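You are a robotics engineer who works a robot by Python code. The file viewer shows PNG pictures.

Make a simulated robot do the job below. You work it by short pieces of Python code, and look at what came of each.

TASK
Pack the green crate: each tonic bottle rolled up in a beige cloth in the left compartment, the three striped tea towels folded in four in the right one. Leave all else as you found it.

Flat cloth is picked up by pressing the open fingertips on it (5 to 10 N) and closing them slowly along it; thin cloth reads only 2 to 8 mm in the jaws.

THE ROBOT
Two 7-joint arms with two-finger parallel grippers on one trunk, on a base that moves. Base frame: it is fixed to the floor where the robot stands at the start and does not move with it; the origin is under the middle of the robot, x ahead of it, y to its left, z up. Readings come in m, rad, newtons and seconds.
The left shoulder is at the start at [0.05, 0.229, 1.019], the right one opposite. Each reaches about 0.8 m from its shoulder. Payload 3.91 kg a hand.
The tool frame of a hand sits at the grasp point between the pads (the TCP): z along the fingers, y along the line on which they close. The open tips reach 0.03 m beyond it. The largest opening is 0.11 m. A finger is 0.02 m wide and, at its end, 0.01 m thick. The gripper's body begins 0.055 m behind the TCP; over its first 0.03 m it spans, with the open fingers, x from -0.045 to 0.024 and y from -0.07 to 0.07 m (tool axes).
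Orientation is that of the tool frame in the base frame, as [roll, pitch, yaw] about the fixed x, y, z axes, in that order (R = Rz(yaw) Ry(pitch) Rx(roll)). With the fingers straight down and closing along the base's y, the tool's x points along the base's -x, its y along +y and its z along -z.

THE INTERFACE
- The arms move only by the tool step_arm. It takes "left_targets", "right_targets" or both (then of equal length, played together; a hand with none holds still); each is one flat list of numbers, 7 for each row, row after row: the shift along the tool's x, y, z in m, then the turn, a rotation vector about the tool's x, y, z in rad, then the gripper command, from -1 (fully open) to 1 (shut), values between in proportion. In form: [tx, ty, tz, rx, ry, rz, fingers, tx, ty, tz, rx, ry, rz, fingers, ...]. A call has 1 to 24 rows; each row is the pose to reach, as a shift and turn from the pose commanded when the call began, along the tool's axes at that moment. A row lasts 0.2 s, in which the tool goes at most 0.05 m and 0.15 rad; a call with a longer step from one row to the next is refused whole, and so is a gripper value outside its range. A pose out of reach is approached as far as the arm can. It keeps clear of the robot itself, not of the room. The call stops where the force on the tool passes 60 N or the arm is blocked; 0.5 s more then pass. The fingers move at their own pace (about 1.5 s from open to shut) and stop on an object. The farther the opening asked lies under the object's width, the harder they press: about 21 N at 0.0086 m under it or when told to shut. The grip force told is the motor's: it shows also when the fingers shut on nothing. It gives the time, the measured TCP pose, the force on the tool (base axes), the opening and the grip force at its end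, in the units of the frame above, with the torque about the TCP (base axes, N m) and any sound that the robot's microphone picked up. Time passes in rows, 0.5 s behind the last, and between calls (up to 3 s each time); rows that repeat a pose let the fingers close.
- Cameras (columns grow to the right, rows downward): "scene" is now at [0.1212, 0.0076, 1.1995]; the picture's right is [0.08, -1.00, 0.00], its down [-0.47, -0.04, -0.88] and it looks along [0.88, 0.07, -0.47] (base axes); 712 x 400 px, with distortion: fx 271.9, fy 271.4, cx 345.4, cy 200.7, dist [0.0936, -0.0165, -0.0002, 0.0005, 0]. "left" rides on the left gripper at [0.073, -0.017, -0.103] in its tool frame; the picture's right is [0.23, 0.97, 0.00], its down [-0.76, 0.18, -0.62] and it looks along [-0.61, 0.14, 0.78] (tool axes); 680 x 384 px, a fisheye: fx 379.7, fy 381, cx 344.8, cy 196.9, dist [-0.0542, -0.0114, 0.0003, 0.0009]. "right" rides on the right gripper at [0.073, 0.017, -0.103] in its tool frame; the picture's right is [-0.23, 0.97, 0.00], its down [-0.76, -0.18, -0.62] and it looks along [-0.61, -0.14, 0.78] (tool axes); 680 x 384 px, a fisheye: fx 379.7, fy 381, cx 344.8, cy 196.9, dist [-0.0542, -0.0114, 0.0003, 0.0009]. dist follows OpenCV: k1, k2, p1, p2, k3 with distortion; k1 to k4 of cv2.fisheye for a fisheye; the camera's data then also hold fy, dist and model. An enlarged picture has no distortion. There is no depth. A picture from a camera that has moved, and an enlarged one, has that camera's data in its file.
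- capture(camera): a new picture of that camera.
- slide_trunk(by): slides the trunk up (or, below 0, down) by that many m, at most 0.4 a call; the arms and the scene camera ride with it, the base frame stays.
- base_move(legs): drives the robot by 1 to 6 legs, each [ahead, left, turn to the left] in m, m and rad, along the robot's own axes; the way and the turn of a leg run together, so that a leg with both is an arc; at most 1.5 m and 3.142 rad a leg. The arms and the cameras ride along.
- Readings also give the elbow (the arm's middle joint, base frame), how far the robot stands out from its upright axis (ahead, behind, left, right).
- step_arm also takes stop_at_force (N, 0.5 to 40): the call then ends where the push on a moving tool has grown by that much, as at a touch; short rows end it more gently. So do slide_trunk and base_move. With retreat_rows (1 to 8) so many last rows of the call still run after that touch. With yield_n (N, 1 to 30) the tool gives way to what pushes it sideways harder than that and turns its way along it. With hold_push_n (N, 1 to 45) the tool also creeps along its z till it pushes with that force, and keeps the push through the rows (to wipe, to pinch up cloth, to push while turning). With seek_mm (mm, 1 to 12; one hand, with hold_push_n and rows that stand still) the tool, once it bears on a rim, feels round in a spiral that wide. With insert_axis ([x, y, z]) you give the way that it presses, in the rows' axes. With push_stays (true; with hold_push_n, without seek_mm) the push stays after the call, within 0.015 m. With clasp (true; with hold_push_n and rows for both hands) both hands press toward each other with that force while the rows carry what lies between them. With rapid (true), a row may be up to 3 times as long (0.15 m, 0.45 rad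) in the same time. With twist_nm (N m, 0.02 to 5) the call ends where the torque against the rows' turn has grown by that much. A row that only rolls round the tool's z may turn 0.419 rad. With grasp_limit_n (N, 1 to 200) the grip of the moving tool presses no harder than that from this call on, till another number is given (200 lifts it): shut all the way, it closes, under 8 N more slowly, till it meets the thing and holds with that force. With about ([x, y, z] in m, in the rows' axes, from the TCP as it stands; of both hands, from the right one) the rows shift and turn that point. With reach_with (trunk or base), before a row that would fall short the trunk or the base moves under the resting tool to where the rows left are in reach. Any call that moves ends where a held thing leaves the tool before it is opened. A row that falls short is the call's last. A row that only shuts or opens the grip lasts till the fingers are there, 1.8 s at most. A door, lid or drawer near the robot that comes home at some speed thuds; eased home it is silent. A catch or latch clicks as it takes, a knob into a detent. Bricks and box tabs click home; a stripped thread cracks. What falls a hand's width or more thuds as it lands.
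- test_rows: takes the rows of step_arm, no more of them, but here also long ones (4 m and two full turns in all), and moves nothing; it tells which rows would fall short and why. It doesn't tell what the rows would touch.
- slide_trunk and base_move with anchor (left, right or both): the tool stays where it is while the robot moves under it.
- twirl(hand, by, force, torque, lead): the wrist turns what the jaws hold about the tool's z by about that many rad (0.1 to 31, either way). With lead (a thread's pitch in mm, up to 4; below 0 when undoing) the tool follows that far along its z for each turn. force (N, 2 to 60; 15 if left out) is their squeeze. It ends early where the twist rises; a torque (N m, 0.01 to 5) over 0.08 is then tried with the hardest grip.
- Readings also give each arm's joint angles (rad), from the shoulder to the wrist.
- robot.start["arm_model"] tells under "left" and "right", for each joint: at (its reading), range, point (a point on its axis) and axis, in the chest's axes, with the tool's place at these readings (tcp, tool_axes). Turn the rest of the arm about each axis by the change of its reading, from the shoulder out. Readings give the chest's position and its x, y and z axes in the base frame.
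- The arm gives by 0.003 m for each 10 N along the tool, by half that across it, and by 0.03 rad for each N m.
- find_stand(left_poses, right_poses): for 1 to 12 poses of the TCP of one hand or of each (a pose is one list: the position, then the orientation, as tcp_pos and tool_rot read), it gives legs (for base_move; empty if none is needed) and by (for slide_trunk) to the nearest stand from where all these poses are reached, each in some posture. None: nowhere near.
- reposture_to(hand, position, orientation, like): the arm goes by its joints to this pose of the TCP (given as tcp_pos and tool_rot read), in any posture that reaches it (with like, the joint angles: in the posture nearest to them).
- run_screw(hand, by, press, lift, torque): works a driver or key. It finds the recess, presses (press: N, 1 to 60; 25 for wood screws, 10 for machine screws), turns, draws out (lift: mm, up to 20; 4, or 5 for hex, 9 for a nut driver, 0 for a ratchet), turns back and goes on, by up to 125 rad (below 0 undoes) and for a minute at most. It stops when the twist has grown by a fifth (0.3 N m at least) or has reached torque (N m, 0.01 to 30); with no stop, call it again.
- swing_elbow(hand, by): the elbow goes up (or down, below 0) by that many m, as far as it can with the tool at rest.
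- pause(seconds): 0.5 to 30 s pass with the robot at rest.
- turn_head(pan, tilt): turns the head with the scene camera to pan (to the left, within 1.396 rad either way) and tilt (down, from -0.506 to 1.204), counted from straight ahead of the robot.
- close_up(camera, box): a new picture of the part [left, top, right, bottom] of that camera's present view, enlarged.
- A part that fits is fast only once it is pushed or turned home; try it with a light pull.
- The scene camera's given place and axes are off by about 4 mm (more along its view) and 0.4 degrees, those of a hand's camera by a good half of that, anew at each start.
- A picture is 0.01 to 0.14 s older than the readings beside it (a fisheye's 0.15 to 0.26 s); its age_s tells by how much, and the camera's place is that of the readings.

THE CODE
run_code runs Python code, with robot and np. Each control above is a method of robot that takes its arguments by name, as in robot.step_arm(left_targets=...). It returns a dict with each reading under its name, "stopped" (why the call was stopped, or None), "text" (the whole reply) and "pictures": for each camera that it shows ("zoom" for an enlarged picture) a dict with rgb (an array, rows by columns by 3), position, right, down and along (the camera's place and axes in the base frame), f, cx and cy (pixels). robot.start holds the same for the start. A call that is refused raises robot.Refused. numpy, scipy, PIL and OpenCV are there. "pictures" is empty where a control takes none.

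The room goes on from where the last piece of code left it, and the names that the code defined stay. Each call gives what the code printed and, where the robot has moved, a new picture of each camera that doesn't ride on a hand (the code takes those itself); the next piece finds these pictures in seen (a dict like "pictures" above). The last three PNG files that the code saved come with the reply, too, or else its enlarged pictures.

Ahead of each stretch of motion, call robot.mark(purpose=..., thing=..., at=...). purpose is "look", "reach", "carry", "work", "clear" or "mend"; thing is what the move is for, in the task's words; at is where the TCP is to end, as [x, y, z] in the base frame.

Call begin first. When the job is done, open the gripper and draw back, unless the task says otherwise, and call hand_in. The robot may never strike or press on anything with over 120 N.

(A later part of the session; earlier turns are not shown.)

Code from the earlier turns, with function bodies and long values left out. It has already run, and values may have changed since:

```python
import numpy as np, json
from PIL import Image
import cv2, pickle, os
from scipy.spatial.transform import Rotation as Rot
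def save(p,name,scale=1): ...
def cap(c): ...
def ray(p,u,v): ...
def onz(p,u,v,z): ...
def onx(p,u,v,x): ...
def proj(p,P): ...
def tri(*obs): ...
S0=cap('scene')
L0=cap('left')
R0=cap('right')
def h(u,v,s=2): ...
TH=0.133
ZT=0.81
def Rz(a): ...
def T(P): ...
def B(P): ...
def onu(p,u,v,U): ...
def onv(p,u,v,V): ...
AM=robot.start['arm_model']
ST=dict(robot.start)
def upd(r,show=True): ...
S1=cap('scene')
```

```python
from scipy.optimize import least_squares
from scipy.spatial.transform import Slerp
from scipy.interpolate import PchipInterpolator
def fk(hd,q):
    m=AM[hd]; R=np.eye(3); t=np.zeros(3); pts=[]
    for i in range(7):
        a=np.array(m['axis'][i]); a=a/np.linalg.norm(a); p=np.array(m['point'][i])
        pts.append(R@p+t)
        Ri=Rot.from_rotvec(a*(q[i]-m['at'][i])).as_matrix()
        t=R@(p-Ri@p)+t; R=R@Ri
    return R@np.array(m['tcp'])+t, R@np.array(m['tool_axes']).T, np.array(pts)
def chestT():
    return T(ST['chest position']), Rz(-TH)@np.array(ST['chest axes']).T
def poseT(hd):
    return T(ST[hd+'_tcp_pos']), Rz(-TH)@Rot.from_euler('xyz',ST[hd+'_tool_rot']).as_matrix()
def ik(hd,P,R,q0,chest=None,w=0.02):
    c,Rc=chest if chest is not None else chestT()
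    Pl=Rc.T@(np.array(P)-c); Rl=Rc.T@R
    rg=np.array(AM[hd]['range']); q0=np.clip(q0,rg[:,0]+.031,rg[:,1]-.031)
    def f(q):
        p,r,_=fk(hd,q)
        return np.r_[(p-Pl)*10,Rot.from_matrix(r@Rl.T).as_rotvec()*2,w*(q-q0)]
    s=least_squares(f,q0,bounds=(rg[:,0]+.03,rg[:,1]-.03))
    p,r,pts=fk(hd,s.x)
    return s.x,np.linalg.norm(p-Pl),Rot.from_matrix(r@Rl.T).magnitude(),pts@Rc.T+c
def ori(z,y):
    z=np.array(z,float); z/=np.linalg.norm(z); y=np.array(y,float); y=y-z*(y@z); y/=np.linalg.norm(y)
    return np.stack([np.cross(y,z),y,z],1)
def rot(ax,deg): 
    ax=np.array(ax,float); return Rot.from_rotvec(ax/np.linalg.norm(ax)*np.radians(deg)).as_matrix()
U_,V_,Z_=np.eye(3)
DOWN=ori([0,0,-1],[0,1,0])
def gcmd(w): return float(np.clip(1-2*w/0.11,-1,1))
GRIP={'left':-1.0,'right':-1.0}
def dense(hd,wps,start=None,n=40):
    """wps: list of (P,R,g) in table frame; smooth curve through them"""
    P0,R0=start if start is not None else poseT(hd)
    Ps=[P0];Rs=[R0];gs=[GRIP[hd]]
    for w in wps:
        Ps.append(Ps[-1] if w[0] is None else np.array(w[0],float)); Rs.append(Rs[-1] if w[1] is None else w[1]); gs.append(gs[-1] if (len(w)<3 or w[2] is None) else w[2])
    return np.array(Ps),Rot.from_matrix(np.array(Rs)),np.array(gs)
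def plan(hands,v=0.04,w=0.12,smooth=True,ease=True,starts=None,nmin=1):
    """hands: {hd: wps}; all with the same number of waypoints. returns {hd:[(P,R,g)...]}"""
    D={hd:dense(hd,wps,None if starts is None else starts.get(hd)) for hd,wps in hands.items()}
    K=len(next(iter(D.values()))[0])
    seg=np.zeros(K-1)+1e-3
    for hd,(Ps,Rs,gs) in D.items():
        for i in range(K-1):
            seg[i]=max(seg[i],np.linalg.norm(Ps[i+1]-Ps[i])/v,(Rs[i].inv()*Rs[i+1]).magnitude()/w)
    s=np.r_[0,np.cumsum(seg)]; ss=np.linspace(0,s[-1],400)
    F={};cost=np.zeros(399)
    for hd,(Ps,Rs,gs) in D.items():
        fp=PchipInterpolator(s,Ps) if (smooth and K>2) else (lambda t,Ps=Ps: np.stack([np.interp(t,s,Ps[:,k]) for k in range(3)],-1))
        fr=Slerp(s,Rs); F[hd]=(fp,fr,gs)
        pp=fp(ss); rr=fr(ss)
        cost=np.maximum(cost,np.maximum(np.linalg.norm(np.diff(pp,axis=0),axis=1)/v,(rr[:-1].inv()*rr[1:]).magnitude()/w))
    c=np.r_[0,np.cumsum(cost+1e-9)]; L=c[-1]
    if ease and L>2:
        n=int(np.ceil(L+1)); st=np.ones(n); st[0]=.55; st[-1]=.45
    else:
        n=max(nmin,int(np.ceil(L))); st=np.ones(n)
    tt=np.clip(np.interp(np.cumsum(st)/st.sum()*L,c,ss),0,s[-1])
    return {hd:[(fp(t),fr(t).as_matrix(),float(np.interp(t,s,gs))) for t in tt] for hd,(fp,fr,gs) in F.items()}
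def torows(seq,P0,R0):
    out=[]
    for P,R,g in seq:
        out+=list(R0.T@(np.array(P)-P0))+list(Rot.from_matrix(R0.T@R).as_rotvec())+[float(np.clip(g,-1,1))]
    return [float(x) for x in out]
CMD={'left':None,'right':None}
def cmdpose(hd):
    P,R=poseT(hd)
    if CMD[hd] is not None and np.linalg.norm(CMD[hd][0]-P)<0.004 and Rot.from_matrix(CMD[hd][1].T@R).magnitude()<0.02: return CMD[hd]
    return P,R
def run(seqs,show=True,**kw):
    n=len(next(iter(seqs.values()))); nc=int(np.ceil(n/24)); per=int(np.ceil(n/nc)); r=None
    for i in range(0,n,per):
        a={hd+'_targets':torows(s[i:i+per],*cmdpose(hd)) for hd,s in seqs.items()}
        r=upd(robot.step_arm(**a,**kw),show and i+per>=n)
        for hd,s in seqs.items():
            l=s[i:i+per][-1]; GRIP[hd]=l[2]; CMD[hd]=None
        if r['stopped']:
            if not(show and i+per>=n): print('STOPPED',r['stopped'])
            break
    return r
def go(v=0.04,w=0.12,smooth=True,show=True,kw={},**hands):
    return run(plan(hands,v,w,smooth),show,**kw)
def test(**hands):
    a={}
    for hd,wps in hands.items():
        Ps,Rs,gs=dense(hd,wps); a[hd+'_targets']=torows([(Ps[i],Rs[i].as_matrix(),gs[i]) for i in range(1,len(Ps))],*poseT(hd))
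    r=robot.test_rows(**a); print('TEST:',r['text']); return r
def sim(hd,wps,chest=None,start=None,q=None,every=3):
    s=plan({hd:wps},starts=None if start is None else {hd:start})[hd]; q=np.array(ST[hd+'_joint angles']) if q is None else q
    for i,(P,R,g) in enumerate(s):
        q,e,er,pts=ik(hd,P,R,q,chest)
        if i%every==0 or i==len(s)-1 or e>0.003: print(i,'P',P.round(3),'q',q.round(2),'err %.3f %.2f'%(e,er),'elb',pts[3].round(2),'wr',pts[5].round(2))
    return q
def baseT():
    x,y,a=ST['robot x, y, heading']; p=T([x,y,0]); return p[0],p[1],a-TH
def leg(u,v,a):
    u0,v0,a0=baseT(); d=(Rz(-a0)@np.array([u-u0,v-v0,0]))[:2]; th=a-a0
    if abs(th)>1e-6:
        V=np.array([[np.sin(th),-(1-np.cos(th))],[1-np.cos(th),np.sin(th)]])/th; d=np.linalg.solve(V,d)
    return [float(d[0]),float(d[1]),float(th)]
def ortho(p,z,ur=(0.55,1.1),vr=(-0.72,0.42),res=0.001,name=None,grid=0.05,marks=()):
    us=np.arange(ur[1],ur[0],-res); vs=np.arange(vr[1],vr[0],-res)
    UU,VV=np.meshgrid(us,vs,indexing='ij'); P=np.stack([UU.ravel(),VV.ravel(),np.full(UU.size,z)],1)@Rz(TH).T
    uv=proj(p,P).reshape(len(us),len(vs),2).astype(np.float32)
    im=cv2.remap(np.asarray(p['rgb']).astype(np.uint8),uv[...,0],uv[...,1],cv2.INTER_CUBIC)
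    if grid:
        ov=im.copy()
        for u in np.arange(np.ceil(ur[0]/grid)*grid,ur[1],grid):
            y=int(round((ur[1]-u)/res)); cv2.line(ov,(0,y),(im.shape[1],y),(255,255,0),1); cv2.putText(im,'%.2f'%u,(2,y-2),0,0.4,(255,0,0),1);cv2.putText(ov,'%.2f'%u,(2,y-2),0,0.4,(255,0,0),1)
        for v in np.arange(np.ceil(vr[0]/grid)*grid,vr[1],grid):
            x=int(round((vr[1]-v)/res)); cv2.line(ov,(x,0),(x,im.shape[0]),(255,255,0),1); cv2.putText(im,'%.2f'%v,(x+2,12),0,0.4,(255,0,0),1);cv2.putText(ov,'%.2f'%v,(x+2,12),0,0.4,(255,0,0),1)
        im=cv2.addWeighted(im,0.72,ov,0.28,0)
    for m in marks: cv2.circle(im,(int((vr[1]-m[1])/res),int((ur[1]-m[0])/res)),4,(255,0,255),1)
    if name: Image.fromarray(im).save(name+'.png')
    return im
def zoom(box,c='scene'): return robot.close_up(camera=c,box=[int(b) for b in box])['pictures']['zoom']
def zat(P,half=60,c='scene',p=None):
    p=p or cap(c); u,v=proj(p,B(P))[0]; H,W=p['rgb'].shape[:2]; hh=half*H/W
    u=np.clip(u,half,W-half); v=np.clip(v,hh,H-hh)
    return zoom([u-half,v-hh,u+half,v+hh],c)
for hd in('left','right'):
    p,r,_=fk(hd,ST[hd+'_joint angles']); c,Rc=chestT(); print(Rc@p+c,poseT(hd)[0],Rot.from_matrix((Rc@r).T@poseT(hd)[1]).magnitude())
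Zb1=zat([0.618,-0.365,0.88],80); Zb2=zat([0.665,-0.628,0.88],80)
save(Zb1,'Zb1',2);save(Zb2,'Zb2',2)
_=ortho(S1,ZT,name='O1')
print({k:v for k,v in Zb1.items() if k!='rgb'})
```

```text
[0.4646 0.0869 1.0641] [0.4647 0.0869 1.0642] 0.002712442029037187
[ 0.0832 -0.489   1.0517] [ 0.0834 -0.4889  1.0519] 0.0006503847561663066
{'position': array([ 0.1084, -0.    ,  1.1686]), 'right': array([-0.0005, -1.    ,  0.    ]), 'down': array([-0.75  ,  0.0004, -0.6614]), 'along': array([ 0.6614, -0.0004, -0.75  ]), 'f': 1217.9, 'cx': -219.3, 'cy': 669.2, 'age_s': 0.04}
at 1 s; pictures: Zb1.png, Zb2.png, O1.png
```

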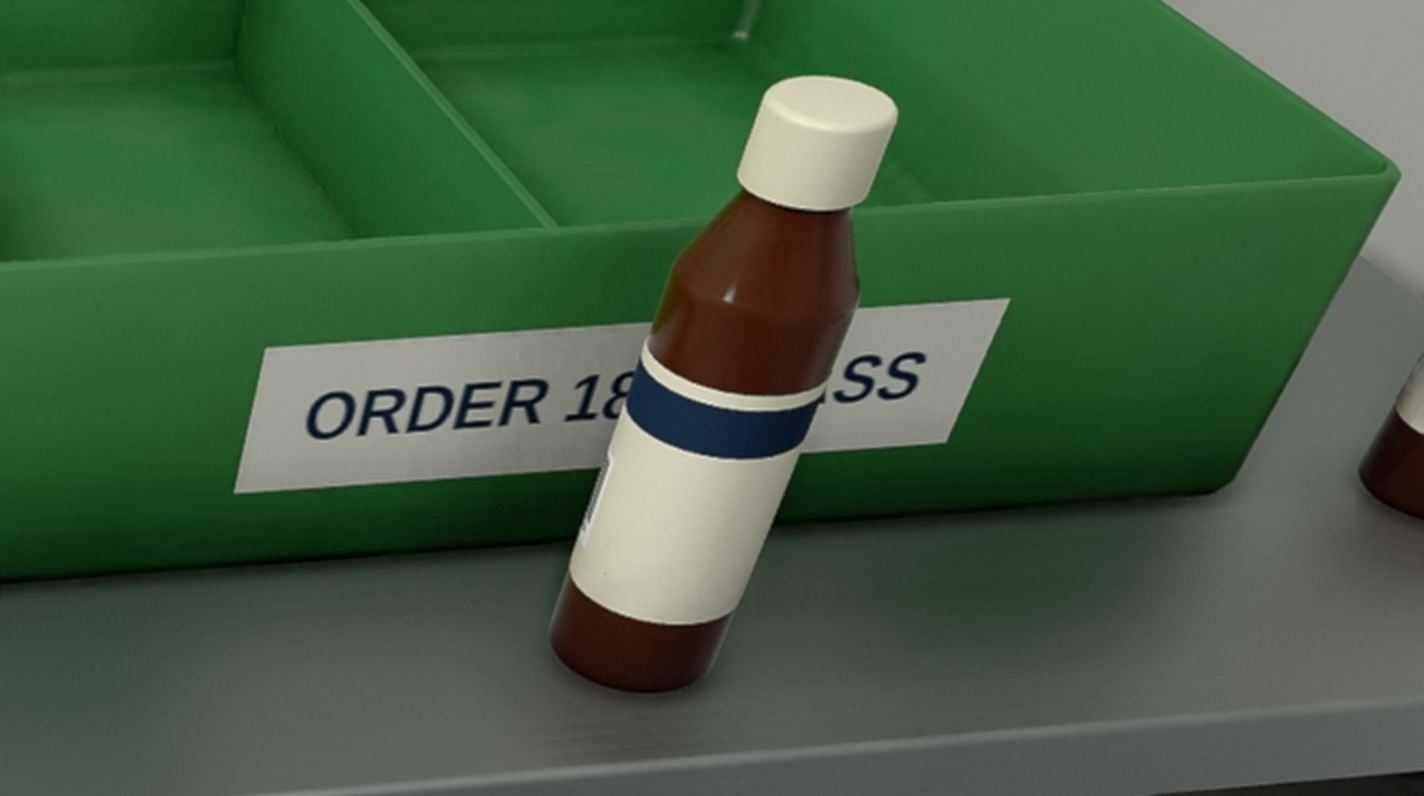

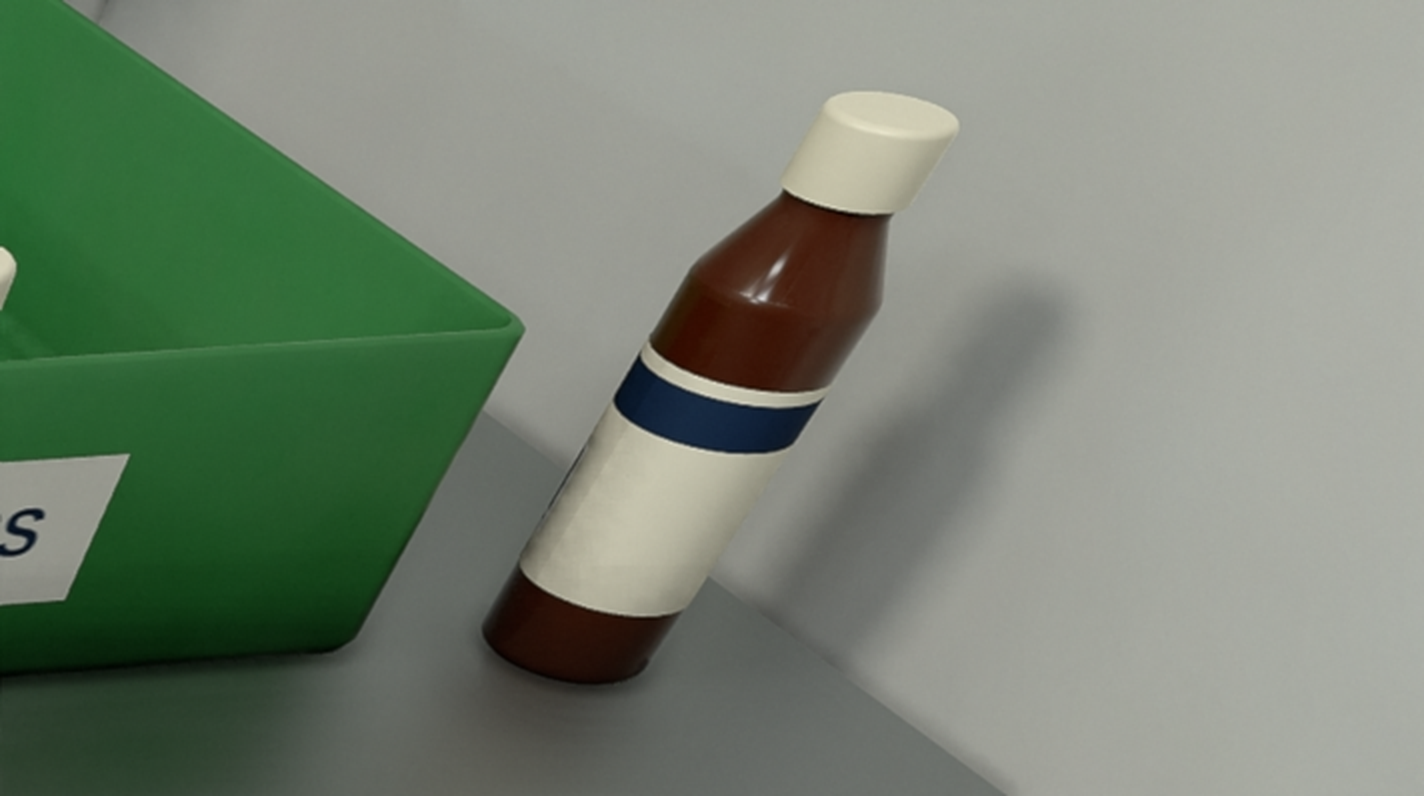

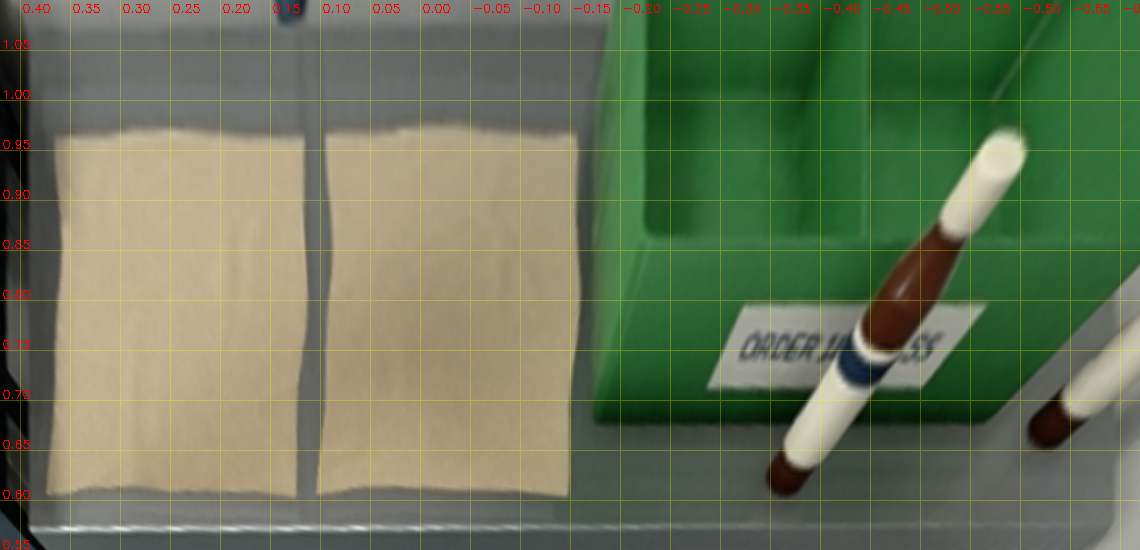

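```python
def fitb(p,l,r,bot,top):
    o,dl=ray(p,*h(*l)); o,dr=ray(p,*h(*r)); o=T(o);dl=T(dl);dr=T(dr)
    al=np.arctan2(dl[1],dl[0]); ar=np.arctan2(dr[1],dr[0]); am=(al+ar)/2; ha=abs(al-ar)/2
    Pb=T(onz(p,*h(*bot),ZT)); db=np.linalg.norm((Pb-o)[:2]); D=db/(1-np.sin(ha)*0.92)
    c=o[:2]+D*np.array([np.cos(am),np.sin(am)]); o2,dt=ray(p,*h(*top)); dt=T(dt)
    print('centre',c,'R',D*np.sin(ha),'top',o+dt*D/np.linalg.norm(dt[:2])); return c
b1=fitb(Zb1,(570,572),(735,607),(645,692),(832,101))
b2=fitb(Zb2,(521,563),(683,609),(590,684),(892,115))
print('shoulder of bottle',onu(Zb1,*h(765,285),b1[0]))
# trial of postures
ch=(np.array([0.20,0.02,1.14]),np.eye(3))
Rg=rot(Z_,-15)@rot(V_,-45)@DOWN
print(Rg)
Pg=np.array([*b1,0.868])
q=np.array(ST['right_joint angles'])
st=(np.array([0.29,-0.46,1.17]),DOWN)
Rl=rot(Z_,-75)@rot(Rg[:,1],90)@Rg
print(Rl)
q=sim('right',[(Pg-0.08*Rg[:,2],Rg),(Pg,Rg)],ch,st,q)
print()
q=sim('right',[(Pg+[0,0.03,0.1],Rg),([0.68,-0.15,0.96],rot(Z_,-40)@rot(Rg[:,1],55)@Rg),([0.72,-0.03,0.84],Rl)],ch,(Pg,Rg),q)
```

```text
centre [ 0.6227 -0.3656] R 0.020411472356902962 top [ 0.6231 -0.3651  0.9472]
centre [ 0.6697 -0.628 ] R 0.020174986300699284 top [ 0.6702 -0.6276  0.9468]
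shoulder of bottle [ 0.6227 -0.3654  0.9064]
[[-0.683   0.2588  0.683 ]
 [ 0.183   0.9659 -0.183 ]
 [-0.7071  0.     -0.7071]]
[[ 0.      1.      0.    ]
 [ 0.7071 -0.      0.7071]
 [ 0.7071  0.     -0.7071]]
0 P [ 0.304 -0.448  1.159] q [2.1  0.05 0.97 2.17 0.85 1.7  0.73] err 0.000 0.00 elb [ 0.51 -0.24  1.31] wr [ 0.3  -0.45  1.35]
3 P [ 0.385 -0.393  1.093] q [ 1.92 -0.22  1.11  2.47  1.17  1.76  0.9 ] err 0.000 0.00 elb [ 0.54 -0.16  1.25] wr [ 0.34 -0.38  1.28]
4 P [ 0.414 -0.38   1.068] q [ 1.87 -0.29  1.22  2.48  1.31  1.77  1.02] err 0.010 0.05 elb [ 0.54 -0.14  1.24] wr [ 0.36 -0.38  1.25]
5 P [ 0.442 -0.37   1.043] q [ 1.82 -0.35  1.34  2.48  1.48  1.75  1.14] err 0.018 0.09 elb [ 0.54 -0.12  1.22] wr [ 0.39 -0.38  1.23]
6 P [ 0.471 -0.362  1.017] q [ 1.5  -0.37  1.26  2.48  1.78  1.97  1.29] err 0.023 0.11 elb [ 0.55 -0.11  1.13] wr [ 0.41 -0.37  1.2 ]
7 P [ 0.499 -0.356  0.99 ] q [ 1.43 -0.37  1.39  2.48  2.05  1.98  1.35] err 0.027 0.12 elb [ 0.54 -0.11  1.1 ] wr [ 0.41 -0.38  1.16]
8 P [ 0.528 -0.353  0.963] q [ 1.37 -0.37  1.55  2.48  2.34  1.98  1.38] err 0.031 0.14 elb [ 0.54 -0.12  1.08] wr [ 0.41 -0.38  1.11]
9 P [ 0.556 -0.351  0.936] q [ 2.07 -0.37  2.32  2.48  2.49  1.17  0.97] err 0.011 0.03 elb [ 0.51 -0.11  1.27] wr [ 0.44 -0.33  1.08]
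12 P [ 0.623 -0.366  0.868] q [ 1.88 -0.32  2.43  2.23  2.75  1.08  0.94] err 0.000 0.00 elb [ 0.54 -0.12  1.22] wr [ 0.49 -0.33  1.  ]

0 P [ 0.623 -0.361  0.889] q [ 1.95 -0.34  2.42  2.27  2.7   1.06  0.96] err 0.000 0.00 elb [ 0.53 -0.12  1.24] wr [ 0.49 -0.33  1.02]
3 P [ 0.623 -0.324  0.968] q [ 2.38 -0.37  2.54  2.36  2.38  0.75  1.13] err 0.005 0.03 elb [ 0.46 -0.11  1.34] wr [ 0.5  -0.3   1.11]
4 P [ 0.626 -0.308  0.968] q [ 2.41 -0.37  2.54  2.3   2.14  0.69  1.41] err 0.014 0.07 elb [ 0.46 -0.11  1.35] wr [ 0.52 -0.3   1.12]
5 P [ 0.631 -0.29   0.967] q [ 2.42 -0.37  2.54  2.23  1.86  0.67  1.74] err 0.022 0.10 elb [ 0.46 -0.11  1.35] wr [ 0.54 -0.3   1.13]
6 P [ 0.637 -0.271  0.967] q [ 2.41 -0.37  2.54  2.14  1.59  0.7   2.09] err 0.029 0.14 elb [ 0.46 -0.11  1.35] wr [ 0.57 -0.3   1.14]
7 P [ 0.643 -0.251  0.966] q [ 2.38 -0.37  2.54  2.03  1.37  0.77  2.41] err 0.035 0.17 elb [ 0.46 -0.11  1.34] wr [ 0.59 -0.3   1.15]
8 P [ 0.651 -0.231  0.965] q [ 2.34 -0.37  2.54  1.91  1.2   0.88  2.69] err 0.040 0.19 elb [ 0.47 -0.11  1.33] wr [ 0.63 -0.29  1.15]
9 P [ 0.658 -0.21   0.964] q [ 2.29 -0.37  2.54  1.78  1.09  1.01  2.93] err 0.043 0.20 elb [ 0.48 -0.11  1.32] wr [ 0.66 -0.28  1.15]
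10 P [ 0.666 -0.19   0.963] q [ 2.26 -0.37  2.54  1.74  1.11  1.09  2.97] err 0.044 0.22 elb [ 0.49 -0.11  1.31] wr [ 0.67 -0.28  1.14]
11 P [ 0.673 -0.171  0.962] q [ 2.23 -0.37  2.54  1.72  1.17  1.16  2.97] err 0.046 0.27 elb [ 0.49 -0.11  1.31] wr [ 0.67 -0.28  1.14]
12 P [ 0.679 -0.153  0.96 ] q [ 2.2  -0.37  2.54  1.71  1.22  1.22  2.97] err 0.049 0.33 elb [ 0.5  -0.11  1.3 ] wr [ 0.68 -0.27  1.12]
13 P [ 0.685 -0.135  0.956] q [ 2.17 -0.37  2.54  1.71  1.31  1.27  2.97] err 0.053 0.37 elb [ 0.5  -0.11  1.29] wr [ 0.67 -0.27  1.11]
14 P [ 0.69  -0.118  0.947] q [ 2.12 -0.37  2.54  1.71  1.42  1.32  2.97] err 0.056 0.39 elb [ 0.51 -0.11  1.28] wr [ 0.67 -0.27  1.09]
15 P [ 0.696 -0.101  0.933] q [ 2.06 -0.37  2.54  1.7   1.52  1.36  2.97] err 0.060 0.42 elb [ 0.52 -0.11  1.26] wr [ 0.67 -0.27  1.06]
16 P [ 0.701 -0.085  0.916] q [ 1.98 -0.37  2.54  1.69  1.63  1.41  2.97] err 0.064 0.44 elb [ 0.53 -0.11  1.24] wr [ 0.67 -0.27  1.04]
17 P [ 0.707 -0.069  0.895] q [ 1.9  -0.37  2.54  1.66  1.74  1.45  2.97] err 0.067 0.47 elb [ 0.53 -0.11  1.22] wr [ 0.67 -0.27  1.  ]
18 P [ 0.712 -0.053  0.873] q [ 1.81 -0.37  2.54  1.61  1.85  1.49  2.97] err 0.071 0.50 elb [ 0.54 -0.11  1.19] wr [ 0.66 -0.26  0.97]
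19 P [ 0.718 -0.037  0.85 ] q [ 1.71 -0.37  2.54  1.56  1.96  1.52  2.97] err 0.074 0.54 elb [ 0.54 -0.11  1.16] wr [ 0.66 -0.26  0.93]
20 P [ 0.72 -0.03  0.84] q [ 1.66 -0.37  2.54  1.53  2.    1.53  2.97] err 0.075 0.55 elb [ 0.54 -0.11  1.15] wr [ 0.66 -0.25  0.92]
at 1 s; pictures: none, as the robot has not moved
```

```python
def margin(hd,q):
    rg=np.array(AM[hd]['range']); return np.minimum(q-rg[:,0],rg[:,1]-q).min()
def sols(hd,P,R,chest=None,n=30,seed=0,top=6,show=True):
    rg=np.array(AM[hd]['range']); rs=np.random.RandomState(seed); out=[]
    c,Rc=chest if chest is not None else chestT(); Pl=Rc.T@(np.array(P)-c); Rl=Rc.T@R
    mid=rg.mean(1); hw=(rg[:,1]-rg[:,0])/2
    def f(q):
        p,r,_=fk(hd,q); x=(q-mid)/hw
        return np.r_[(p-Pl)*30,Rot.from_matrix(r@Rl.T).as_rotvec()*6,0.06*x**3+0.01*x]
    for i in range(n):
        s=least_squares(f,mid+hw*rs.uniform(-.8,.8,7),bounds=(rg[:,0],rg[:,1]),max_nfev=80)
        p,r,pts=fk(hd,s.x)
        if np.linalg.norm(p-Pl)<0.002 and Rot.from_matrix(r@Rl.T).magnitude()<0.02 and all(np.abs(s.x-o[1]).max()>0.4 for o in out): out.append((s.cost,s.x,pts@Rc.T+c))
    out.sort(key=lambda o:o[0])
    if show:
        for o in out[:top]: print('  q',o[1].round(2),'m %.2f'%margin(hd,o[1]),'elb',o[2][3].round(2),'wr',o[2][5].round(2))
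    return out
import time; t0=time.time()
ch=(np.array([0.20,0.02,1.14]),np.eye(3))
for n,hd,P,R in [('grasp','right',Pg,Rg),('lay','right',[0.72,-0.03,0.84],Rl),('pinchR','right',[0.63,-0.11,0.84],rot(Z_,90)@DOWN),('pinchL','left',[0.63,0.05,0.84],rot(Z_,-90)@DOWN),('roll','right',[0.85,-0.03,0.88],rot(V_,-30)@DOWN)]:
    print(n); sols(hd,P,R,ch,n=14)
print(time.time()-t0)
```

```text
grasp
  q [-0.07  1.39 -0.37  2.23  0.38 -1.01  1.3 ] m 0.28 elb [ 0.26 -0.51  1.07] wr [ 0.49 -0.33  1.  ]
  q [-0.19  0.6   0.19  2.23  0.33 -1.32  0.47] m 0.28 elb [ 0.22 -0.39  0.89] wr [ 0.49 -0.33  1.  ]
  q [ 0.25  1.46 -0.73  2.23 -2.78  0.98 -1.74] m 0.09 elb [ 0.28 -0.52  1.1 ] wr [ 0.49 -0.33  1.  ]
  q [ 1.98 -0.19  2.54  2.23  2.76  1.02  0.77] m 0.02 elb [ 0.54 -0.16  1.25] wr [ 0.49 -0.33  1.  ]
lay
  q [ 1.08  0.56 -1.32  1.35 -1.31  0.97 -1.05] m 0.96 elb [ 0.49 -0.36  1.01] wr [ 0.72 -0.16  0.97]
  q [ 0.91  0.5  -1.04  1.36  1.63 -1.13  2.12] m 0.88 elb [ 0.48 -0.34  0.98] wr [ 0.72 -0.16  0.97]
pinchR
  q [ 1.36  0.64 -1.66  1.81  1.35 -1.4  -0.37] m 0.60 elb [ 0.5  -0.38  1.08] wr [ 0.63 -0.11  1.03]
  q [ 1.34  0.64 -1.64  1.81 -1.8   1.42  2.77] m 0.24 elb [ 0.5  -0.38  1.08] wr [ 0.63 -0.11  1.03]
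pinchL
  q [ 1.39  0.34 -1.7   1.65  1.38 -1.4  -0.23] m 0.60 elb [0.54 0.33 1.08] wr [0.63 0.05 1.03]
  q [ 1.38  0.34 -1.68  1.65 -1.77  1.42  2.91] m 0.09 elb [0.54 0.33 1.08] wr [0.63 0.05 1.03]
roll
  q [ 1.28  0.18 -1.38  1.08  0.84 -1.23  0.94] m 0.59 elb [ 0.55 -0.25  1.06] wr [ 0.75 -0.03  1.04]
  q [ 1.49  0.18 -1.78  1.08 -2.    1.05 -2.07] m 0.58 elb [ 0.56 -0.25  1.11] wr [ 0.76 -0.03  1.04]
  q [ 0.82 -0.33 -0.11  1.08  2.86  1.43 -2.89] m 0.00 elb [ 0.48 -0.11  0.96] wr [ 0.76 -0.03  1.04]
5.191741228103638
at 1 s; pictures: none, as the robot has not moved
```

```python
q0=np.array(ST['right_joint angles'])
def jl(hd,q0,q1,ch,n=11):
    c,Rc=ch
    for t in np.linspace(0,1,n):
        p,r,pts=fk(hd,q0+(q1-q0)*t); print('%.1f'%t,'tcp',(Rc@p+c).round(2),'z',(Rc@r[:,2]).round(2),'elb',(Rc@pts[3]+c).round(2),'wr',(Rc@pts[5]+c).round(2))
ch=(np.array([0.17,0.05,1.14]),np.eye(3))
Rg=rot(Z_,-25)@rot(V_,-45)@DOWN
Ppre=Pg-0.10*Rg[:,2]+[0,0,0.03]
o=sols('right',Ppre,Rg,ch,n=20)
for k in o[:3]:
    print(k[1].round(2)); jl('right',q0,k[1],ch)
```

```text
q [ 0.35  1.66 -0.55  2.46  0.67 -1.24  1.52] m 0.05 elb [ 0.23 -0.49  1.16] wr [ 0.44 -0.28  1.1 ]
  q [-0.33  1.34  0.25  2.46  0.63 -1.43  1.26] m 0.05 elb [ 0.22 -0.48  1.07] wr [ 0.44 -0.28  1.1 ]
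  q [ 0.04  1.76 -0.29  2.46 -2.47  1.17 -1.54] m 0.05 elb [ 0.24 -0.48  1.19] wr [ 0.44 -0.28  1.1 ]
  q [ 0.02  0.57  0.28  2.46  0.32 -1.82  0.54] m 0.05 elb [ 0.25 -0.35  0.88] wr [ 0.44 -0.28  1.1 ]
  q [-0.41  1.4   0.31  2.46 -2.5   1.39 -1.83] m 0.05 elb [ 0.22 -0.49  1.09] wr [ 0.44 -0.28  1.1 ]
  q [ 2.38 -0.29  2.52  2.46 -0.5  -0.79 -2.26] m 0.05 elb [ 0.44 -0.1   1.35] wr [ 0.44 -0.28  1.1 ]
[ 0.35  1.66 -0.55  2.46  0.67 -1.24  1.52]
0.0 tcp [ 0.32 -0.42  1.17] z [-0.01 -0.   -1.  ] elb [ 0.49 -0.19  1.28] wr [ 0.32 -0.42  1.36]
0.1 tcp [ 0.22 -0.46  1.19] z [-0.41 -0.21 -0.89] elb [ 0.51 -0.24  1.24] wr [ 0.3  -0.42  1.36]
0.2 tcp [ 0.14 -0.45  1.26] z [-0.79 -0.26 -0.55] elb [ 0.51 -0.29  1.19] wr [ 0.29 -0.4   1.37]
0.3 tcp [ 0.11 -0.4   1.36] z [-0.99 -0.15 -0.05] elb [ 0.49 -0.33  1.14] wr [ 0.3  -0.37  1.37]
0.4 tcp [ 0.16 -0.33  1.46] z [-0.88  0.09  0.46] elb [ 0.46 -0.37  1.11] wr [ 0.32 -0.35  1.37]
0.5 tcp [ 0.27 -0.25  1.51] z [-0.49  0.35  0.8 ] elb [ 0.42 -0.41  1.08] wr [ 0.36 -0.32  1.36]
0.6 tcp [ 0.41 -0.19  1.49] z [0.07 0.53 0.84] elb [ 0.37 -0.44  1.07] wr [ 0.4  -0.29  1.33]
0.7 tcp [ 0.55 -0.17  1.39] z [0.6  0.56 0.57] elb [ 0.33 -0.46  1.07] wr [ 0.43 -0.28  1.28]
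0.8 tcp [ 0.63 -0.19  1.24] z [0.91 0.41 0.09] elb [ 0.29 -0.48  1.09] wr [ 0.45 -0.27  1.22]
0.9 tcp [ 0.63 -0.25  1.09] z [ 0.91  0.09 -0.4 ] elb [ 0.25 -0.49  1.12] wr [ 0.45 -0.27  1.16]
1.0 tcp [ 0.56 -0.34  0.97] z [ 0.64 -0.3  -0.71] elb [ 0.23 -0.49  1.16] wr [ 0.44 -0.28  1.1 ]
[-0.33  1.34  0.25  2.46  0.63 -1.43  1.26]
0.0 tcp [ 0.32 -0.42  1.17] z [-0.01 -0.   -1.  ] elb [ 0.49 -0.19  1.28] wr [ 0.32 -0.42  1.36]
0.1 tcp [ 0.23 -0.46  1.17] z [-0.47 -0.18 -0.87] elb [ 0.52 -0.23  1.22] wr [ 0.32 -0.43  1.34]
0.2 tcp [ 0.17 -0.47  1.23] z [-0.84 -0.25 -0.48] elb [ 0.52 -0.27  1.15] wr [ 0.33 -0.43  1.32]
0.3 tcp [ 0.15 -0.46  1.33] z [-0.98 -0.21  0.06] elb [ 0.5  -0.31  1.08] wr [ 0.33 -0.42  1.31]
0.4 tcp [ 0.2  -0.42  1.42] z [-0.8  -0.09  0.6 ] elb [ 0.46 -0.35  1.03] wr [ 0.35 -0.4   1.31]
0.5 tcp [ 0.3  -0.37  1.47] z [-0.34  0.06  0.94] elb [ 0.41 -0.38  1.  ] wr [ 0.37 -0.38  1.29]
0.6 tcp [ 0.44 -0.33  1.46] z [0.23 0.18 0.96] elb [ 0.35 -0.41  0.98] wr [ 0.39 -0.36  1.27]
0.7 tcp [ 0.55 -0.3   1.37] z [0.72 0.22 0.66] elb [ 0.3  -0.43  0.98] wr [ 0.42 -0.34  1.24]
0.8 tcp [ 0.62 -0.29  1.23] z [0.98 0.15 0.15] elb [ 0.26 -0.45  1.  ] wr [ 0.43 -0.32  1.2 ]
0.9 tcp [ 0.62 -0.3   1.09] z [ 0.93 -0.04 -0.37] elb [ 0.23 -0.47  1.03] wr [ 0.44 -0.3   1.16]
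1.0 tcp [ 0.56 -0.34  0.97] z [ 0.64 -0.3  -0.71] elb [ 0.22 -0.48  1.07] wr [ 0.44 -0.28  1.1 ]
[ 0.04  1.76 -0.29  2.46 -2.47  1.17 -1.54]
0.0 tcp [ 0.32 -0.42  1.17] z [-0.01 -0.   -1.  ] elb [ 0.49 -0.19  1.28] wr [ 0.32 -0.42  1.36]
0.1 tcp [ 0.23 -0.38  1.18] z [-0.41  0.21 -0.89] elb [ 0.51 -0.25  1.23] wr [ 0.3  -0.42  1.35]
0.2 tcp [ 0.18 -0.32  1.23] z [-0.6   0.5  -0.62] elb [ 0.51 -0.3   1.17] wr [ 0.3  -0.41  1.35]
0.3 tcp [ 0.21 -0.24  1.29] z [-0.52  0.78 -0.35] elb [ 0.48 -0.34  1.12] wr [ 0.3  -0.39  1.36]
0.4 tcp [ 0.28 -0.19  1.32] z [-0.23  0.96 -0.19] elb [ 0.44 -0.39  1.08] wr [ 0.33 -0.37  1.36]
0.5 tcp [ 0.39 -0.16  1.3 ] z [ 0.14  0.97 -0.21] elb [ 0.4  -0.42  1.06] wr [ 0.36 -0.34  1.34]
0.6 tcp [ 0.48 -0.16  1.25] z [ 0.46  0.81 -0.36] elb [ 0.34 -0.45  1.05] wr [ 0.4  -0.31  1.32]
0.7 tcp [ 0.55 -0.19  1.17] z [ 0.63  0.53 -0.56] elb [ 0.3  -0.47  1.07] wr [ 0.43 -0.3   1.27]
0.8 tcp [ 0.58 -0.24  1.09] z [ 0.68  0.2  -0.7 ] elb [ 0.26 -0.48  1.1 ] wr [ 0.45 -0.28  1.22]
0.9 tcp [ 0.58 -0.3   1.02] z [ 0.66 -0.1  -0.74] elb [ 0.24 -0.49  1.15] wr [ 0.45 -0.28  1.16]
1.0 tcp [ 0.56 -0.34  0.97] z [ 0.64 -0.3  -0.71] elb [ 0.24 -0.48  1.19] wr [ 0.44 -0.28  1.1 ]
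at 1 s; pictures: none, as the robot has not moved
```

```python
robot.mark(purpose='reach',thing='first tonic bottle',at=list(B([0.61,-0.368,0.876])))
r=upd(robot.slide_trunk(by=0.10),False)
S2=cap('scene')
r=upd(robot.base_move(legs=[leg(0.22,0.03,0.0)]))
print(baseT(),ST['stands out'],ST['chest position'])
S3=cap('scene'); save(S3,'S3',2)
_=ortho(S3,ZT,name='O3')
```

```text
L tcpT [0.6716 0.1753 1.164 ] w 0.11 g 0.0 F [0.0, 0.1, 0.1] elbT [0.4784 0.4003 1.303 ] q [2.323, 0.539, -1.895, 1.517, 2.199, -1.703, 0.916]
R tcpT [ 0.3693 -0.4455  1.1517] w 0.11 g 0.1 F [-0.1, 0.0, -0.2] elbT [ 0.5464 -0.2144  1.264 ] q [2.019, -0.012, 1.002, 2.077, 0.883, 1.784, 0.869]
t 5.0 stopped: None
(np.float64(0.2225786511828627), np.float64(0.03327813152233065), -0.0020000000000000018) [0.5, 0.3, 0.44, 0.54] [0.2165, 0.0575, 1.1196]
at 5 s; pictures: scene, S3.png, O3.png
```

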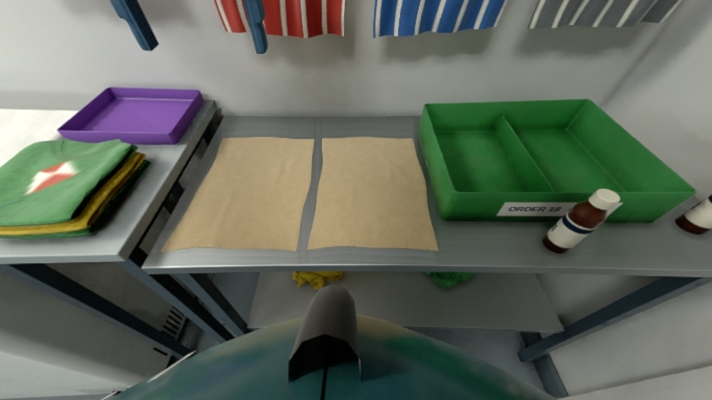

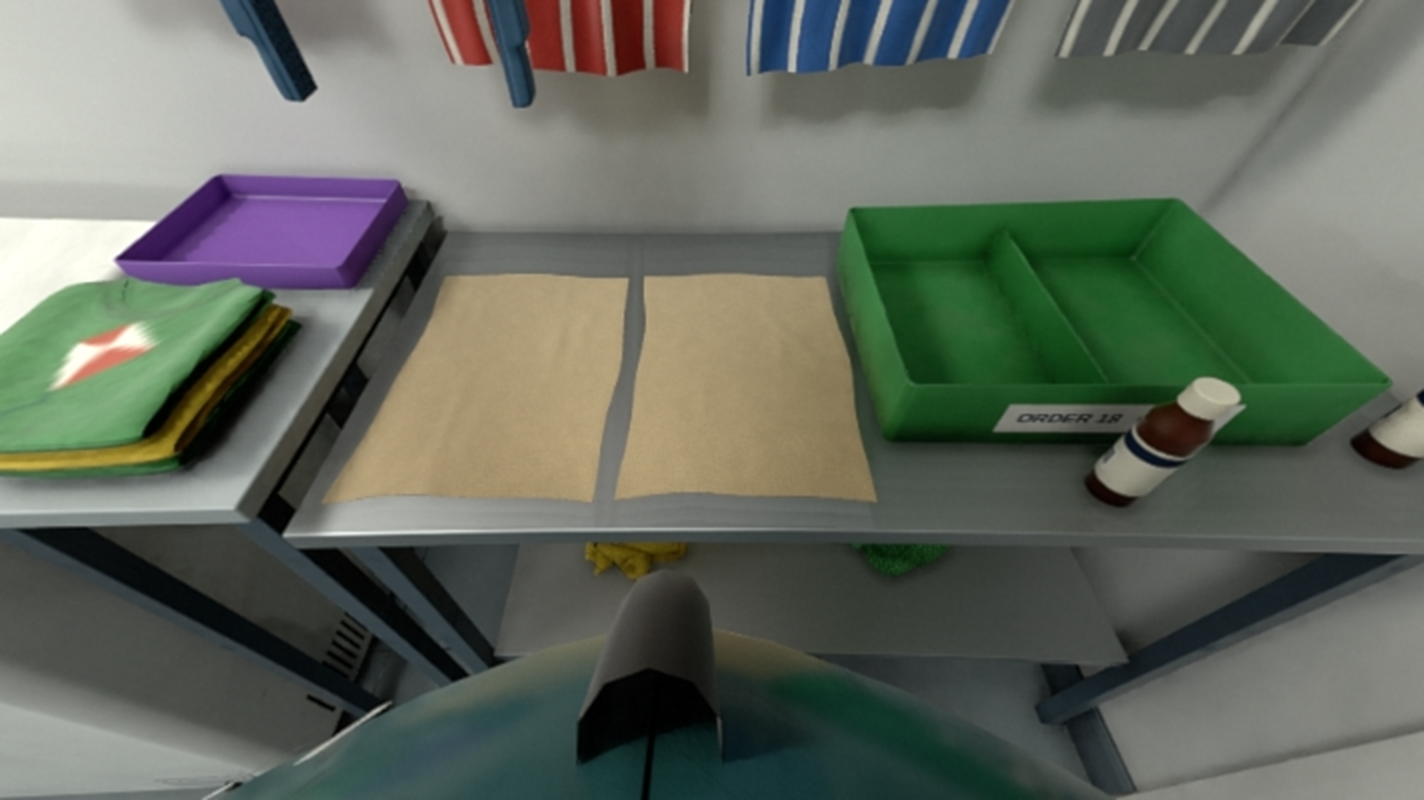

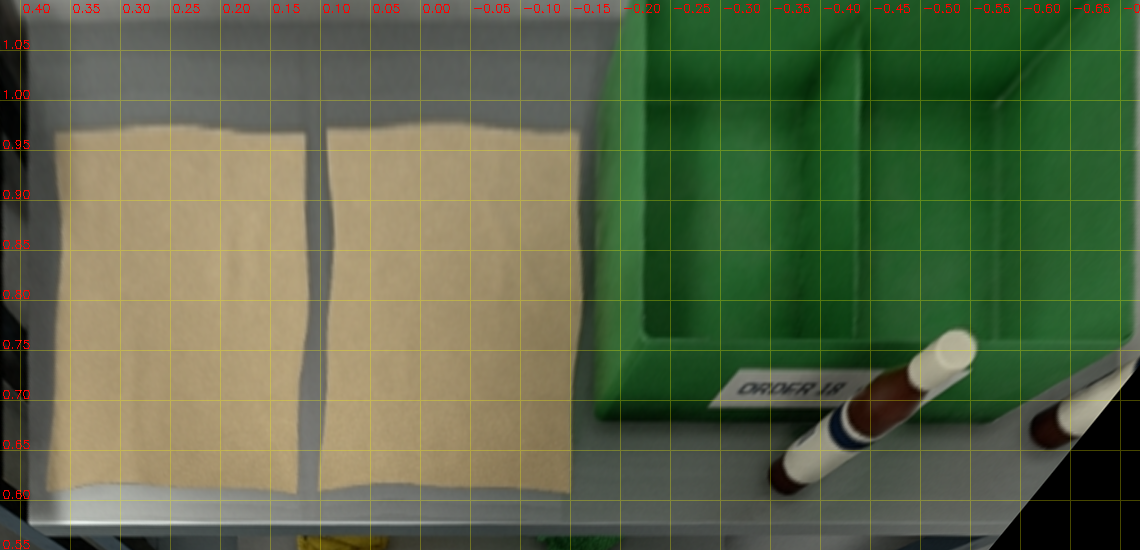

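```python
def triT(*obs):
    X,e=tri(*obs); return T(X).round(4),e
for n,a,b in [('AFL',(307,522),(325,502)),('AFR',(551,513),(593,502)),('BFL',(570,510),(616,499)),('BFR',(794,503),(877,502)),('BBR',(755,369),(826,277)),('ABL',(440,376),(445,277)),
 ('crTBL',(766,316),(849,208)),('crTBR',(1003,308),(1178,198)),('crTFR',(1157,394),(1392,382)),('crTFL',(806,403),(911,385)),('divBack',(886,333),(1006,230)),('flBR',(990,355),(1135,259)),
 ('redBR',(637,219),(690,73)),('blueBL',(678,221),(747,77)),('blueBR',(843,208),(992,54)),('greyBL',(886,211),(1057,57)),('greyBR',(1055,206),(1324,45)),('cap',(1014,381),(1216,391))]:
    print(n,*triT((S0,*h(*a)),(S3,*h(*b))))
Zb=zat([0.623,-0.365,0.88],70); save(Zb,'Zb',2)
Rg=rot(Z_,15)@rot(V_,-50)@DOWN
Ppre=np.array([0.57,-0.38,1.05])
o=sols('right',Ppre,Rg,n=14)
```

```text
AFL [0.617  0.3791 0.7989] [0.0001, 0.0001]
AFR [0.6132 0.1244 0.7987] [0.0002, 0.0002]
BFL [0.6155 0.1027 0.8001] [0.0007, 0.0007]
BFR [ 0.6102 -0.1513  0.804 ] [0.0008, 0.0008]
BBR [ 0.9736 -0.1624  0.805 ] [0.0, 0.0]
ABL [0.9701 0.3666 0.8055] [0.0017, 0.0017]
crTBL [ 1.0083 -0.1818  0.8884] [0.0001, 0.0001]
crTBR [ 0.9949 -0.5756  0.8964] [0.0003, 0.0003]
crTFR [ 0.6826 -0.5759  0.8943] [0.0004, 0.0004]
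crTFL [ 0.6776 -0.173   0.8974] [0.0017, 0.0017]
divBack [ 0.9969 -0.3902  0.8574] [0.0013, 0.0013]
flBR [ 0.9884 -0.5729  0.814 ] [0.0002, 0.0002]
redBR [0.9928 0.0291 1.0513] [0.0006, 0.0006]
blueBL [ 0.9899 -0.0325  1.0484] [0.0001, 0.0001]
blueBR [ 0.993  -0.2843  1.0623] [0.0004, 0.0004]
greyBL [ 0.9943 -0.3517  1.0563] [0.0001, 0.0001]
greyBR [ 0.9963 -0.6073  1.0546] [0.0003, 0.0003]
cap [ 0.6268 -0.3699  0.9444] [0.0, 0.0]
  q [ 1.51  2.08 -1.32  2.35  1.71 -0.82  0.02] m 0.17 elb [ 0.14 -0.48  1.13] wr [ 0.43 -0.42  1.17]
  q [-0.42  0.96  1.05  2.35  1.46 -1.46  0.03] m 0.17 elb [ 0.21 -0.47  0.97] wr [ 0.43 -0.42  1.17]
  q [ 0.51  2.45 -0.85  2.35 -0.14  0.22  2.09] m 0.11 elb [ 0.17 -0.41  1.33] wr [ 0.43 -0.42  1.17]
  q [ 2.5  -0.1   1.96  2.35  1.66  1.4   0.73] m 0.17 elb [ 0.46 -0.19  1.36] wr [ 0.43 -0.42  1.17]
  q [ 2.46 -0.12  1.94  2.35 -1.46 -1.45 -2.4 ] m 0.17 elb [ 0.47 -0.18  1.36] wr [ 0.43 -0.42  1.17]
  q [ 0.35  2.57 -0.84  2.35 -2.52 -0.26 -1.77] m 0.00 elb [ 0.2  -0.38  1.36] wr [ 0.43 -0.42  1.17]
at 5 s; pictures: Zb.png
```

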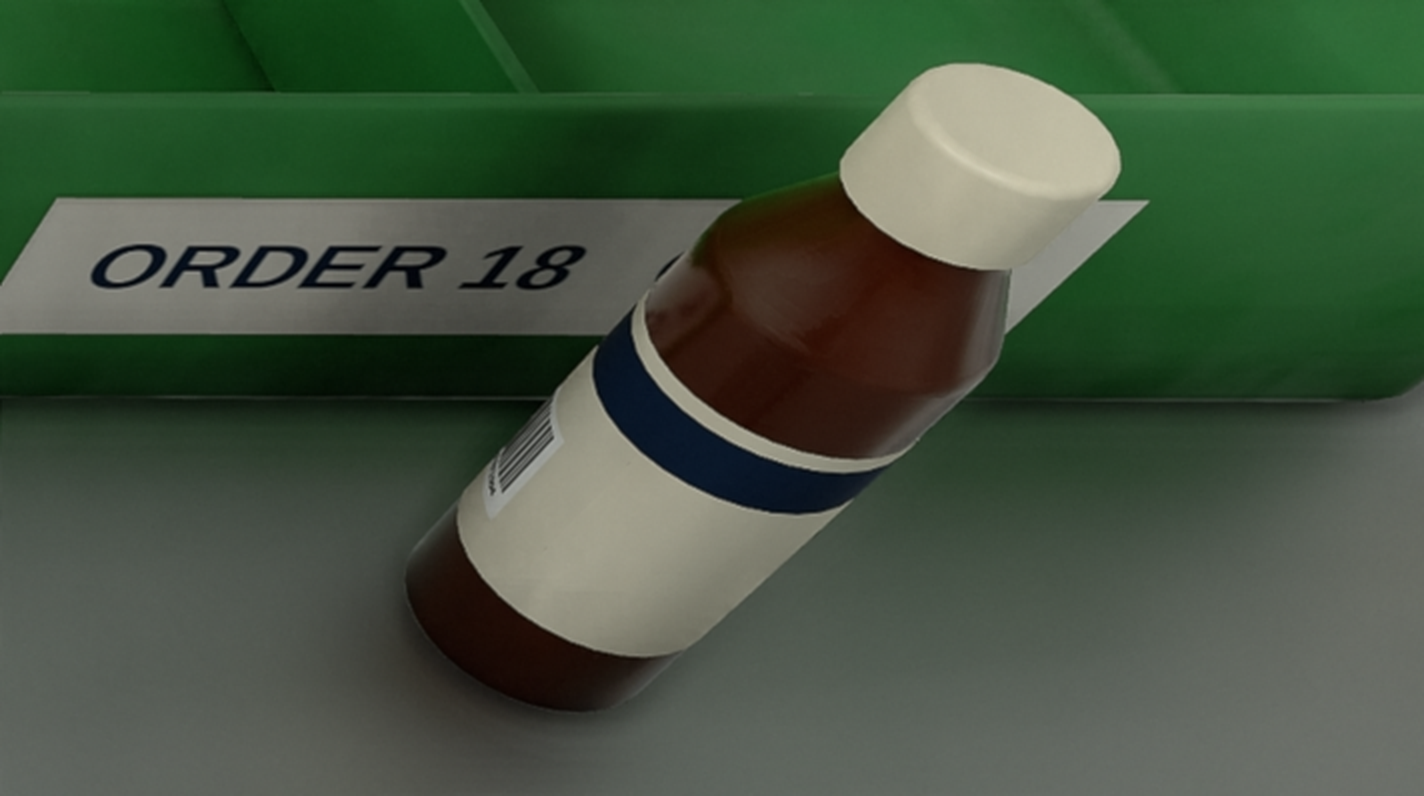

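```python
ZT=0.807
b1=fitb(Zb,(462,497),(680,655),(545,712),(1012,133))
b1=np.array([0.626,-0.369])
YAW=5
Rg=rot(Z_,YAW)@rot(V_,-50)@DOWN
A1=np.array([*b1,ZT+0.056])   # point of the bottle's axis between the fingers
Pg=A1-0.017*Rg[:,2]
Ppre=np.array([0.575,-0.372,1.02])
qa,e,er,pts=ik('right',Ppre,Rg,np.array([0.2,1.2,-0.1,2.3,1.0,-1.1,0.6]),w=0.01); print(qa,e,er,pts[3])
jl('right',np.array(ST['right_joint angles']),qa,chestT())
q=sim('right',[(Pg-0.045*Rg[:,2]+[0,0,0.02],Rg),(Pg,Rg)],None,(Ppre,Rg),qa)
def Rcarry(a,b): return rot(Z_,-a*(90+YAW))@rot(Rg[:,1],90*b)@Rg
Rl=Rcarry(1,1); Al=np.array([0.72,-0.018,ZT+0.023]); Pl=Al-0.017*Rl[:,2]
print()
q=sim('right',[(Pg+[-0.005,0.01,0.06],Rcarry(0.03,0.05)),([0.63,-0.22,0.97],Rcarry(0.5,0.5)),(Pl+[0,-0.02,0.07],Rcarry(0.97,0.97)),(Pl,Rl)],None,(Pg,Rg),q)
```

```text
centre [ 0.6278 -0.3726] R 0.021013351779592054 top [ 0.628  -0.3725  0.942 ]
[-0.2386  0.8026  0.8542  2.4537  1.1535 -1.5741  0.1689] 9.403115635240488e-06 2.769120637561448e-05 [ 0.2361 -0.4341  0.9178]
0.0 tcp [ 0.37 -0.45  1.15] z [-0.01 -0.   -1.  ] elb [ 0.55 -0.21  1.26] wr [ 0.37 -0.44  1.34]
0.1 tcp [ 0.31 -0.49  1.14] z [-0.42 -0.21 -0.88] elb [ 0.57 -0.24  1.2 ] wr [ 0.39 -0.45  1.31]
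0.2 tcp [ 0.25 -0.52  1.17] z [-0.75 -0.36 -0.55] elb [ 0.58 -0.26  1.13] wr [ 0.4  -0.46  1.28]
0.3 tcp [ 0.23 -0.54  1.24] z [-0.9  -0.43 -0.07] elb [ 0.56 -0.29  1.06] wr [ 0.4  -0.46  1.25]
0.4 tcp [ 0.25 -0.53  1.32] z [-0.8  -0.41  0.44] elb [ 0.54 -0.31  1.  ] wr [ 0.4  -0.45  1.23]
0.5 tcp [ 0.32 -0.51  1.37] z [-0.45 -0.33  0.83] elb [ 0.5  -0.34  0.95] wr [ 0.4  -0.45  1.22]
0.6 tcp [ 0.42 -0.48  1.39] z [ 0.05 -0.2   0.98] elb [ 0.45 -0.36  0.92] wr [ 0.41 -0.44  1.2 ]
0.7 tcp [ 0.52 -0.44  1.35] z [ 0.56 -0.06  0.83] elb [ 0.39 -0.38  0.89] wr [ 0.41 -0.43  1.19]
0.8 tcp [ 0.59 -0.41  1.26] z [0.91 0.05 0.41] elb [ 0.33 -0.4   0.89] wr [ 0.42 -0.41  1.18]
0.9 tcp [ 0.61 -0.38  1.14] z [ 0.99  0.1  -0.13] elb [ 0.28 -0.42  0.9 ] wr [ 0.42 -0.4   1.16]
1.0 tcp [ 0.58 -0.37  1.02] z [ 0.76  0.07 -0.64] elb [ 0.24 -0.43  0.92] wr [ 0.43 -0.38  1.14]
0 P [ 0.575 -0.373  0.998] q [-0.28  0.74  0.83  2.46  1.1  -1.53  0.12] err 0.000 0.00 elb [ 0.22 -0.42  0.91] wr [ 0.43 -0.39  1.12]
3 P [ 0.6   -0.371  0.886] q [-0.38  0.52  0.59  2.31  0.84 -1.23 -0.1 ] err 0.000 0.00 elb [ 0.19 -0.37  0.87] wr [ 0.46 -0.38  1.01]
4 P [ 0.613 -0.37   0.874] q [-0.35  0.52  0.53  2.27  0.81 -1.2  -0.1 ] err 0.000 0.00 elb [ 0.2  -0.36  0.87] wr [ 0.47 -0.38  1.  ]

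0 P [ 0.611 -0.368  0.896] q [-0.31  0.56  0.55  2.31  0.81 -1.3  -0.03] err 0.000 0.00 elb [ 0.21 -0.37  0.87] wr [ 0.47 -0.38  1.02]
3 P [ 0.61  -0.338  0.95 ] q [ 0.02  0.75  0.34  2.4   0.78 -1.78  0.48] err 0.000 0.00 elb [ 0.29 -0.42  0.9 ] wr [ 0.5  -0.33  1.1 ]
6 P [ 0.616 -0.289  0.964] q [ 0.51  0.97 -0.22  2.31  0.99 -1.98  1.13] err 0.000 0.00 elb [ 0.38 -0.45  0.97] wr [ 0.55 -0.27  1.14]
9 P [ 0.627 -0.233  0.97 ] q [ 1.07  0.96 -0.83  2.12  1.32 -1.98  1.65] err 0.000 0.00 elb [ 0.45 -0.45  1.04] wr [ 0.6  -0.22  1.16]
12 P [ 0.65  -0.176  0.966] q [ 1.12  0.8  -0.87  1.92  1.46 -1.92  1.94] err 0.000 0.00 elb [ 0.48 -0.41  1.03] wr [ 0.65 -0.2   1.16]
15 P [ 0.691 -0.112  0.95 ] q [ 1.07  0.63 -0.84  1.71  1.48 -1.77  2.13] err 0.000 0.00 elb [ 0.51 -0.37  1.01] wr [ 0.7  -0.18  1.13]
18 P [ 0.719 -0.058  0.921] q [ 0.97  0.52 -0.8   1.58  1.48 -1.56  2.29] err 0.000 0.00 elb [ 0.51 -0.34  0.97] wr [ 0.73 -0.16  1.08]
21 P [ 0.72  -0.029  0.843] q [ 0.8   0.47 -0.82  1.52  1.4  -1.34  2.27] err 0.000 0.00 elb [ 0.48 -0.33  0.93] wr [ 0.72 -0.15  0.99]
at 5 s; pictures: none, as the robot has not moved
```

```python
def repo(hd,P,R,like=None,show=True):
    a=dict(hand=hd,position=[float(x) for x in B(P)],orientation=[float(x) for x in Rot.from_matrix(Rz(TH)@R).as_euler('xyz')])
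    if like is not None: a['like']=[float(x) for x in like]
    CMD[hd]=None
    return upd(robot.reposture_to(**a),show)
def mark(p,t,at): robot.mark(purpose=p,thing=t,at=[float(x) for x in B(at)])
Ppre=np.array([0.585,-0.376,1.035])
qa,e,er,pts=ik('right',Ppre,Rg,np.array([0.1,1.2,0.3,2.4,1.2,-1.35,0.3]),w=0.01); print(qa,e,pts[3])
mark('reach','first tonic bottle',Pg)
try:
    r=repo('right',Ppre,Rg,qa)
except robot.Refused as ex: print('refused',ex)
R1=cap('right'); save(R1,'R1',2)
```

```text
[-0.1674  0.858   0.8229  2.4131  1.1709 -1.5989  0.1937] 4.958394187868394e-06 [ 0.2531 -0.4448  0.9284]
L tcpT [0.6718 0.1754 1.1642] w 0.11 g 0.1 F [-0.1, 0.1, 0.2] elbT [0.4784 0.4003 1.303 ] q [2.321, 0.539, -1.895, 1.517, 2.199, -1.702, 0.916]
R tcpT [ 0.5854 -0.3761  1.0349] w 0.11 g 0.0 F [0.6, 0.2, 0.2] elbT [ 0.1716 -0.489   1.065 ] q [-1.103, 1.131, 1.388, 2.41, 1.328, -1.049, 0.368]
t 14.7 stopped: None
at 15 s; pictures: scene, R1.png
```

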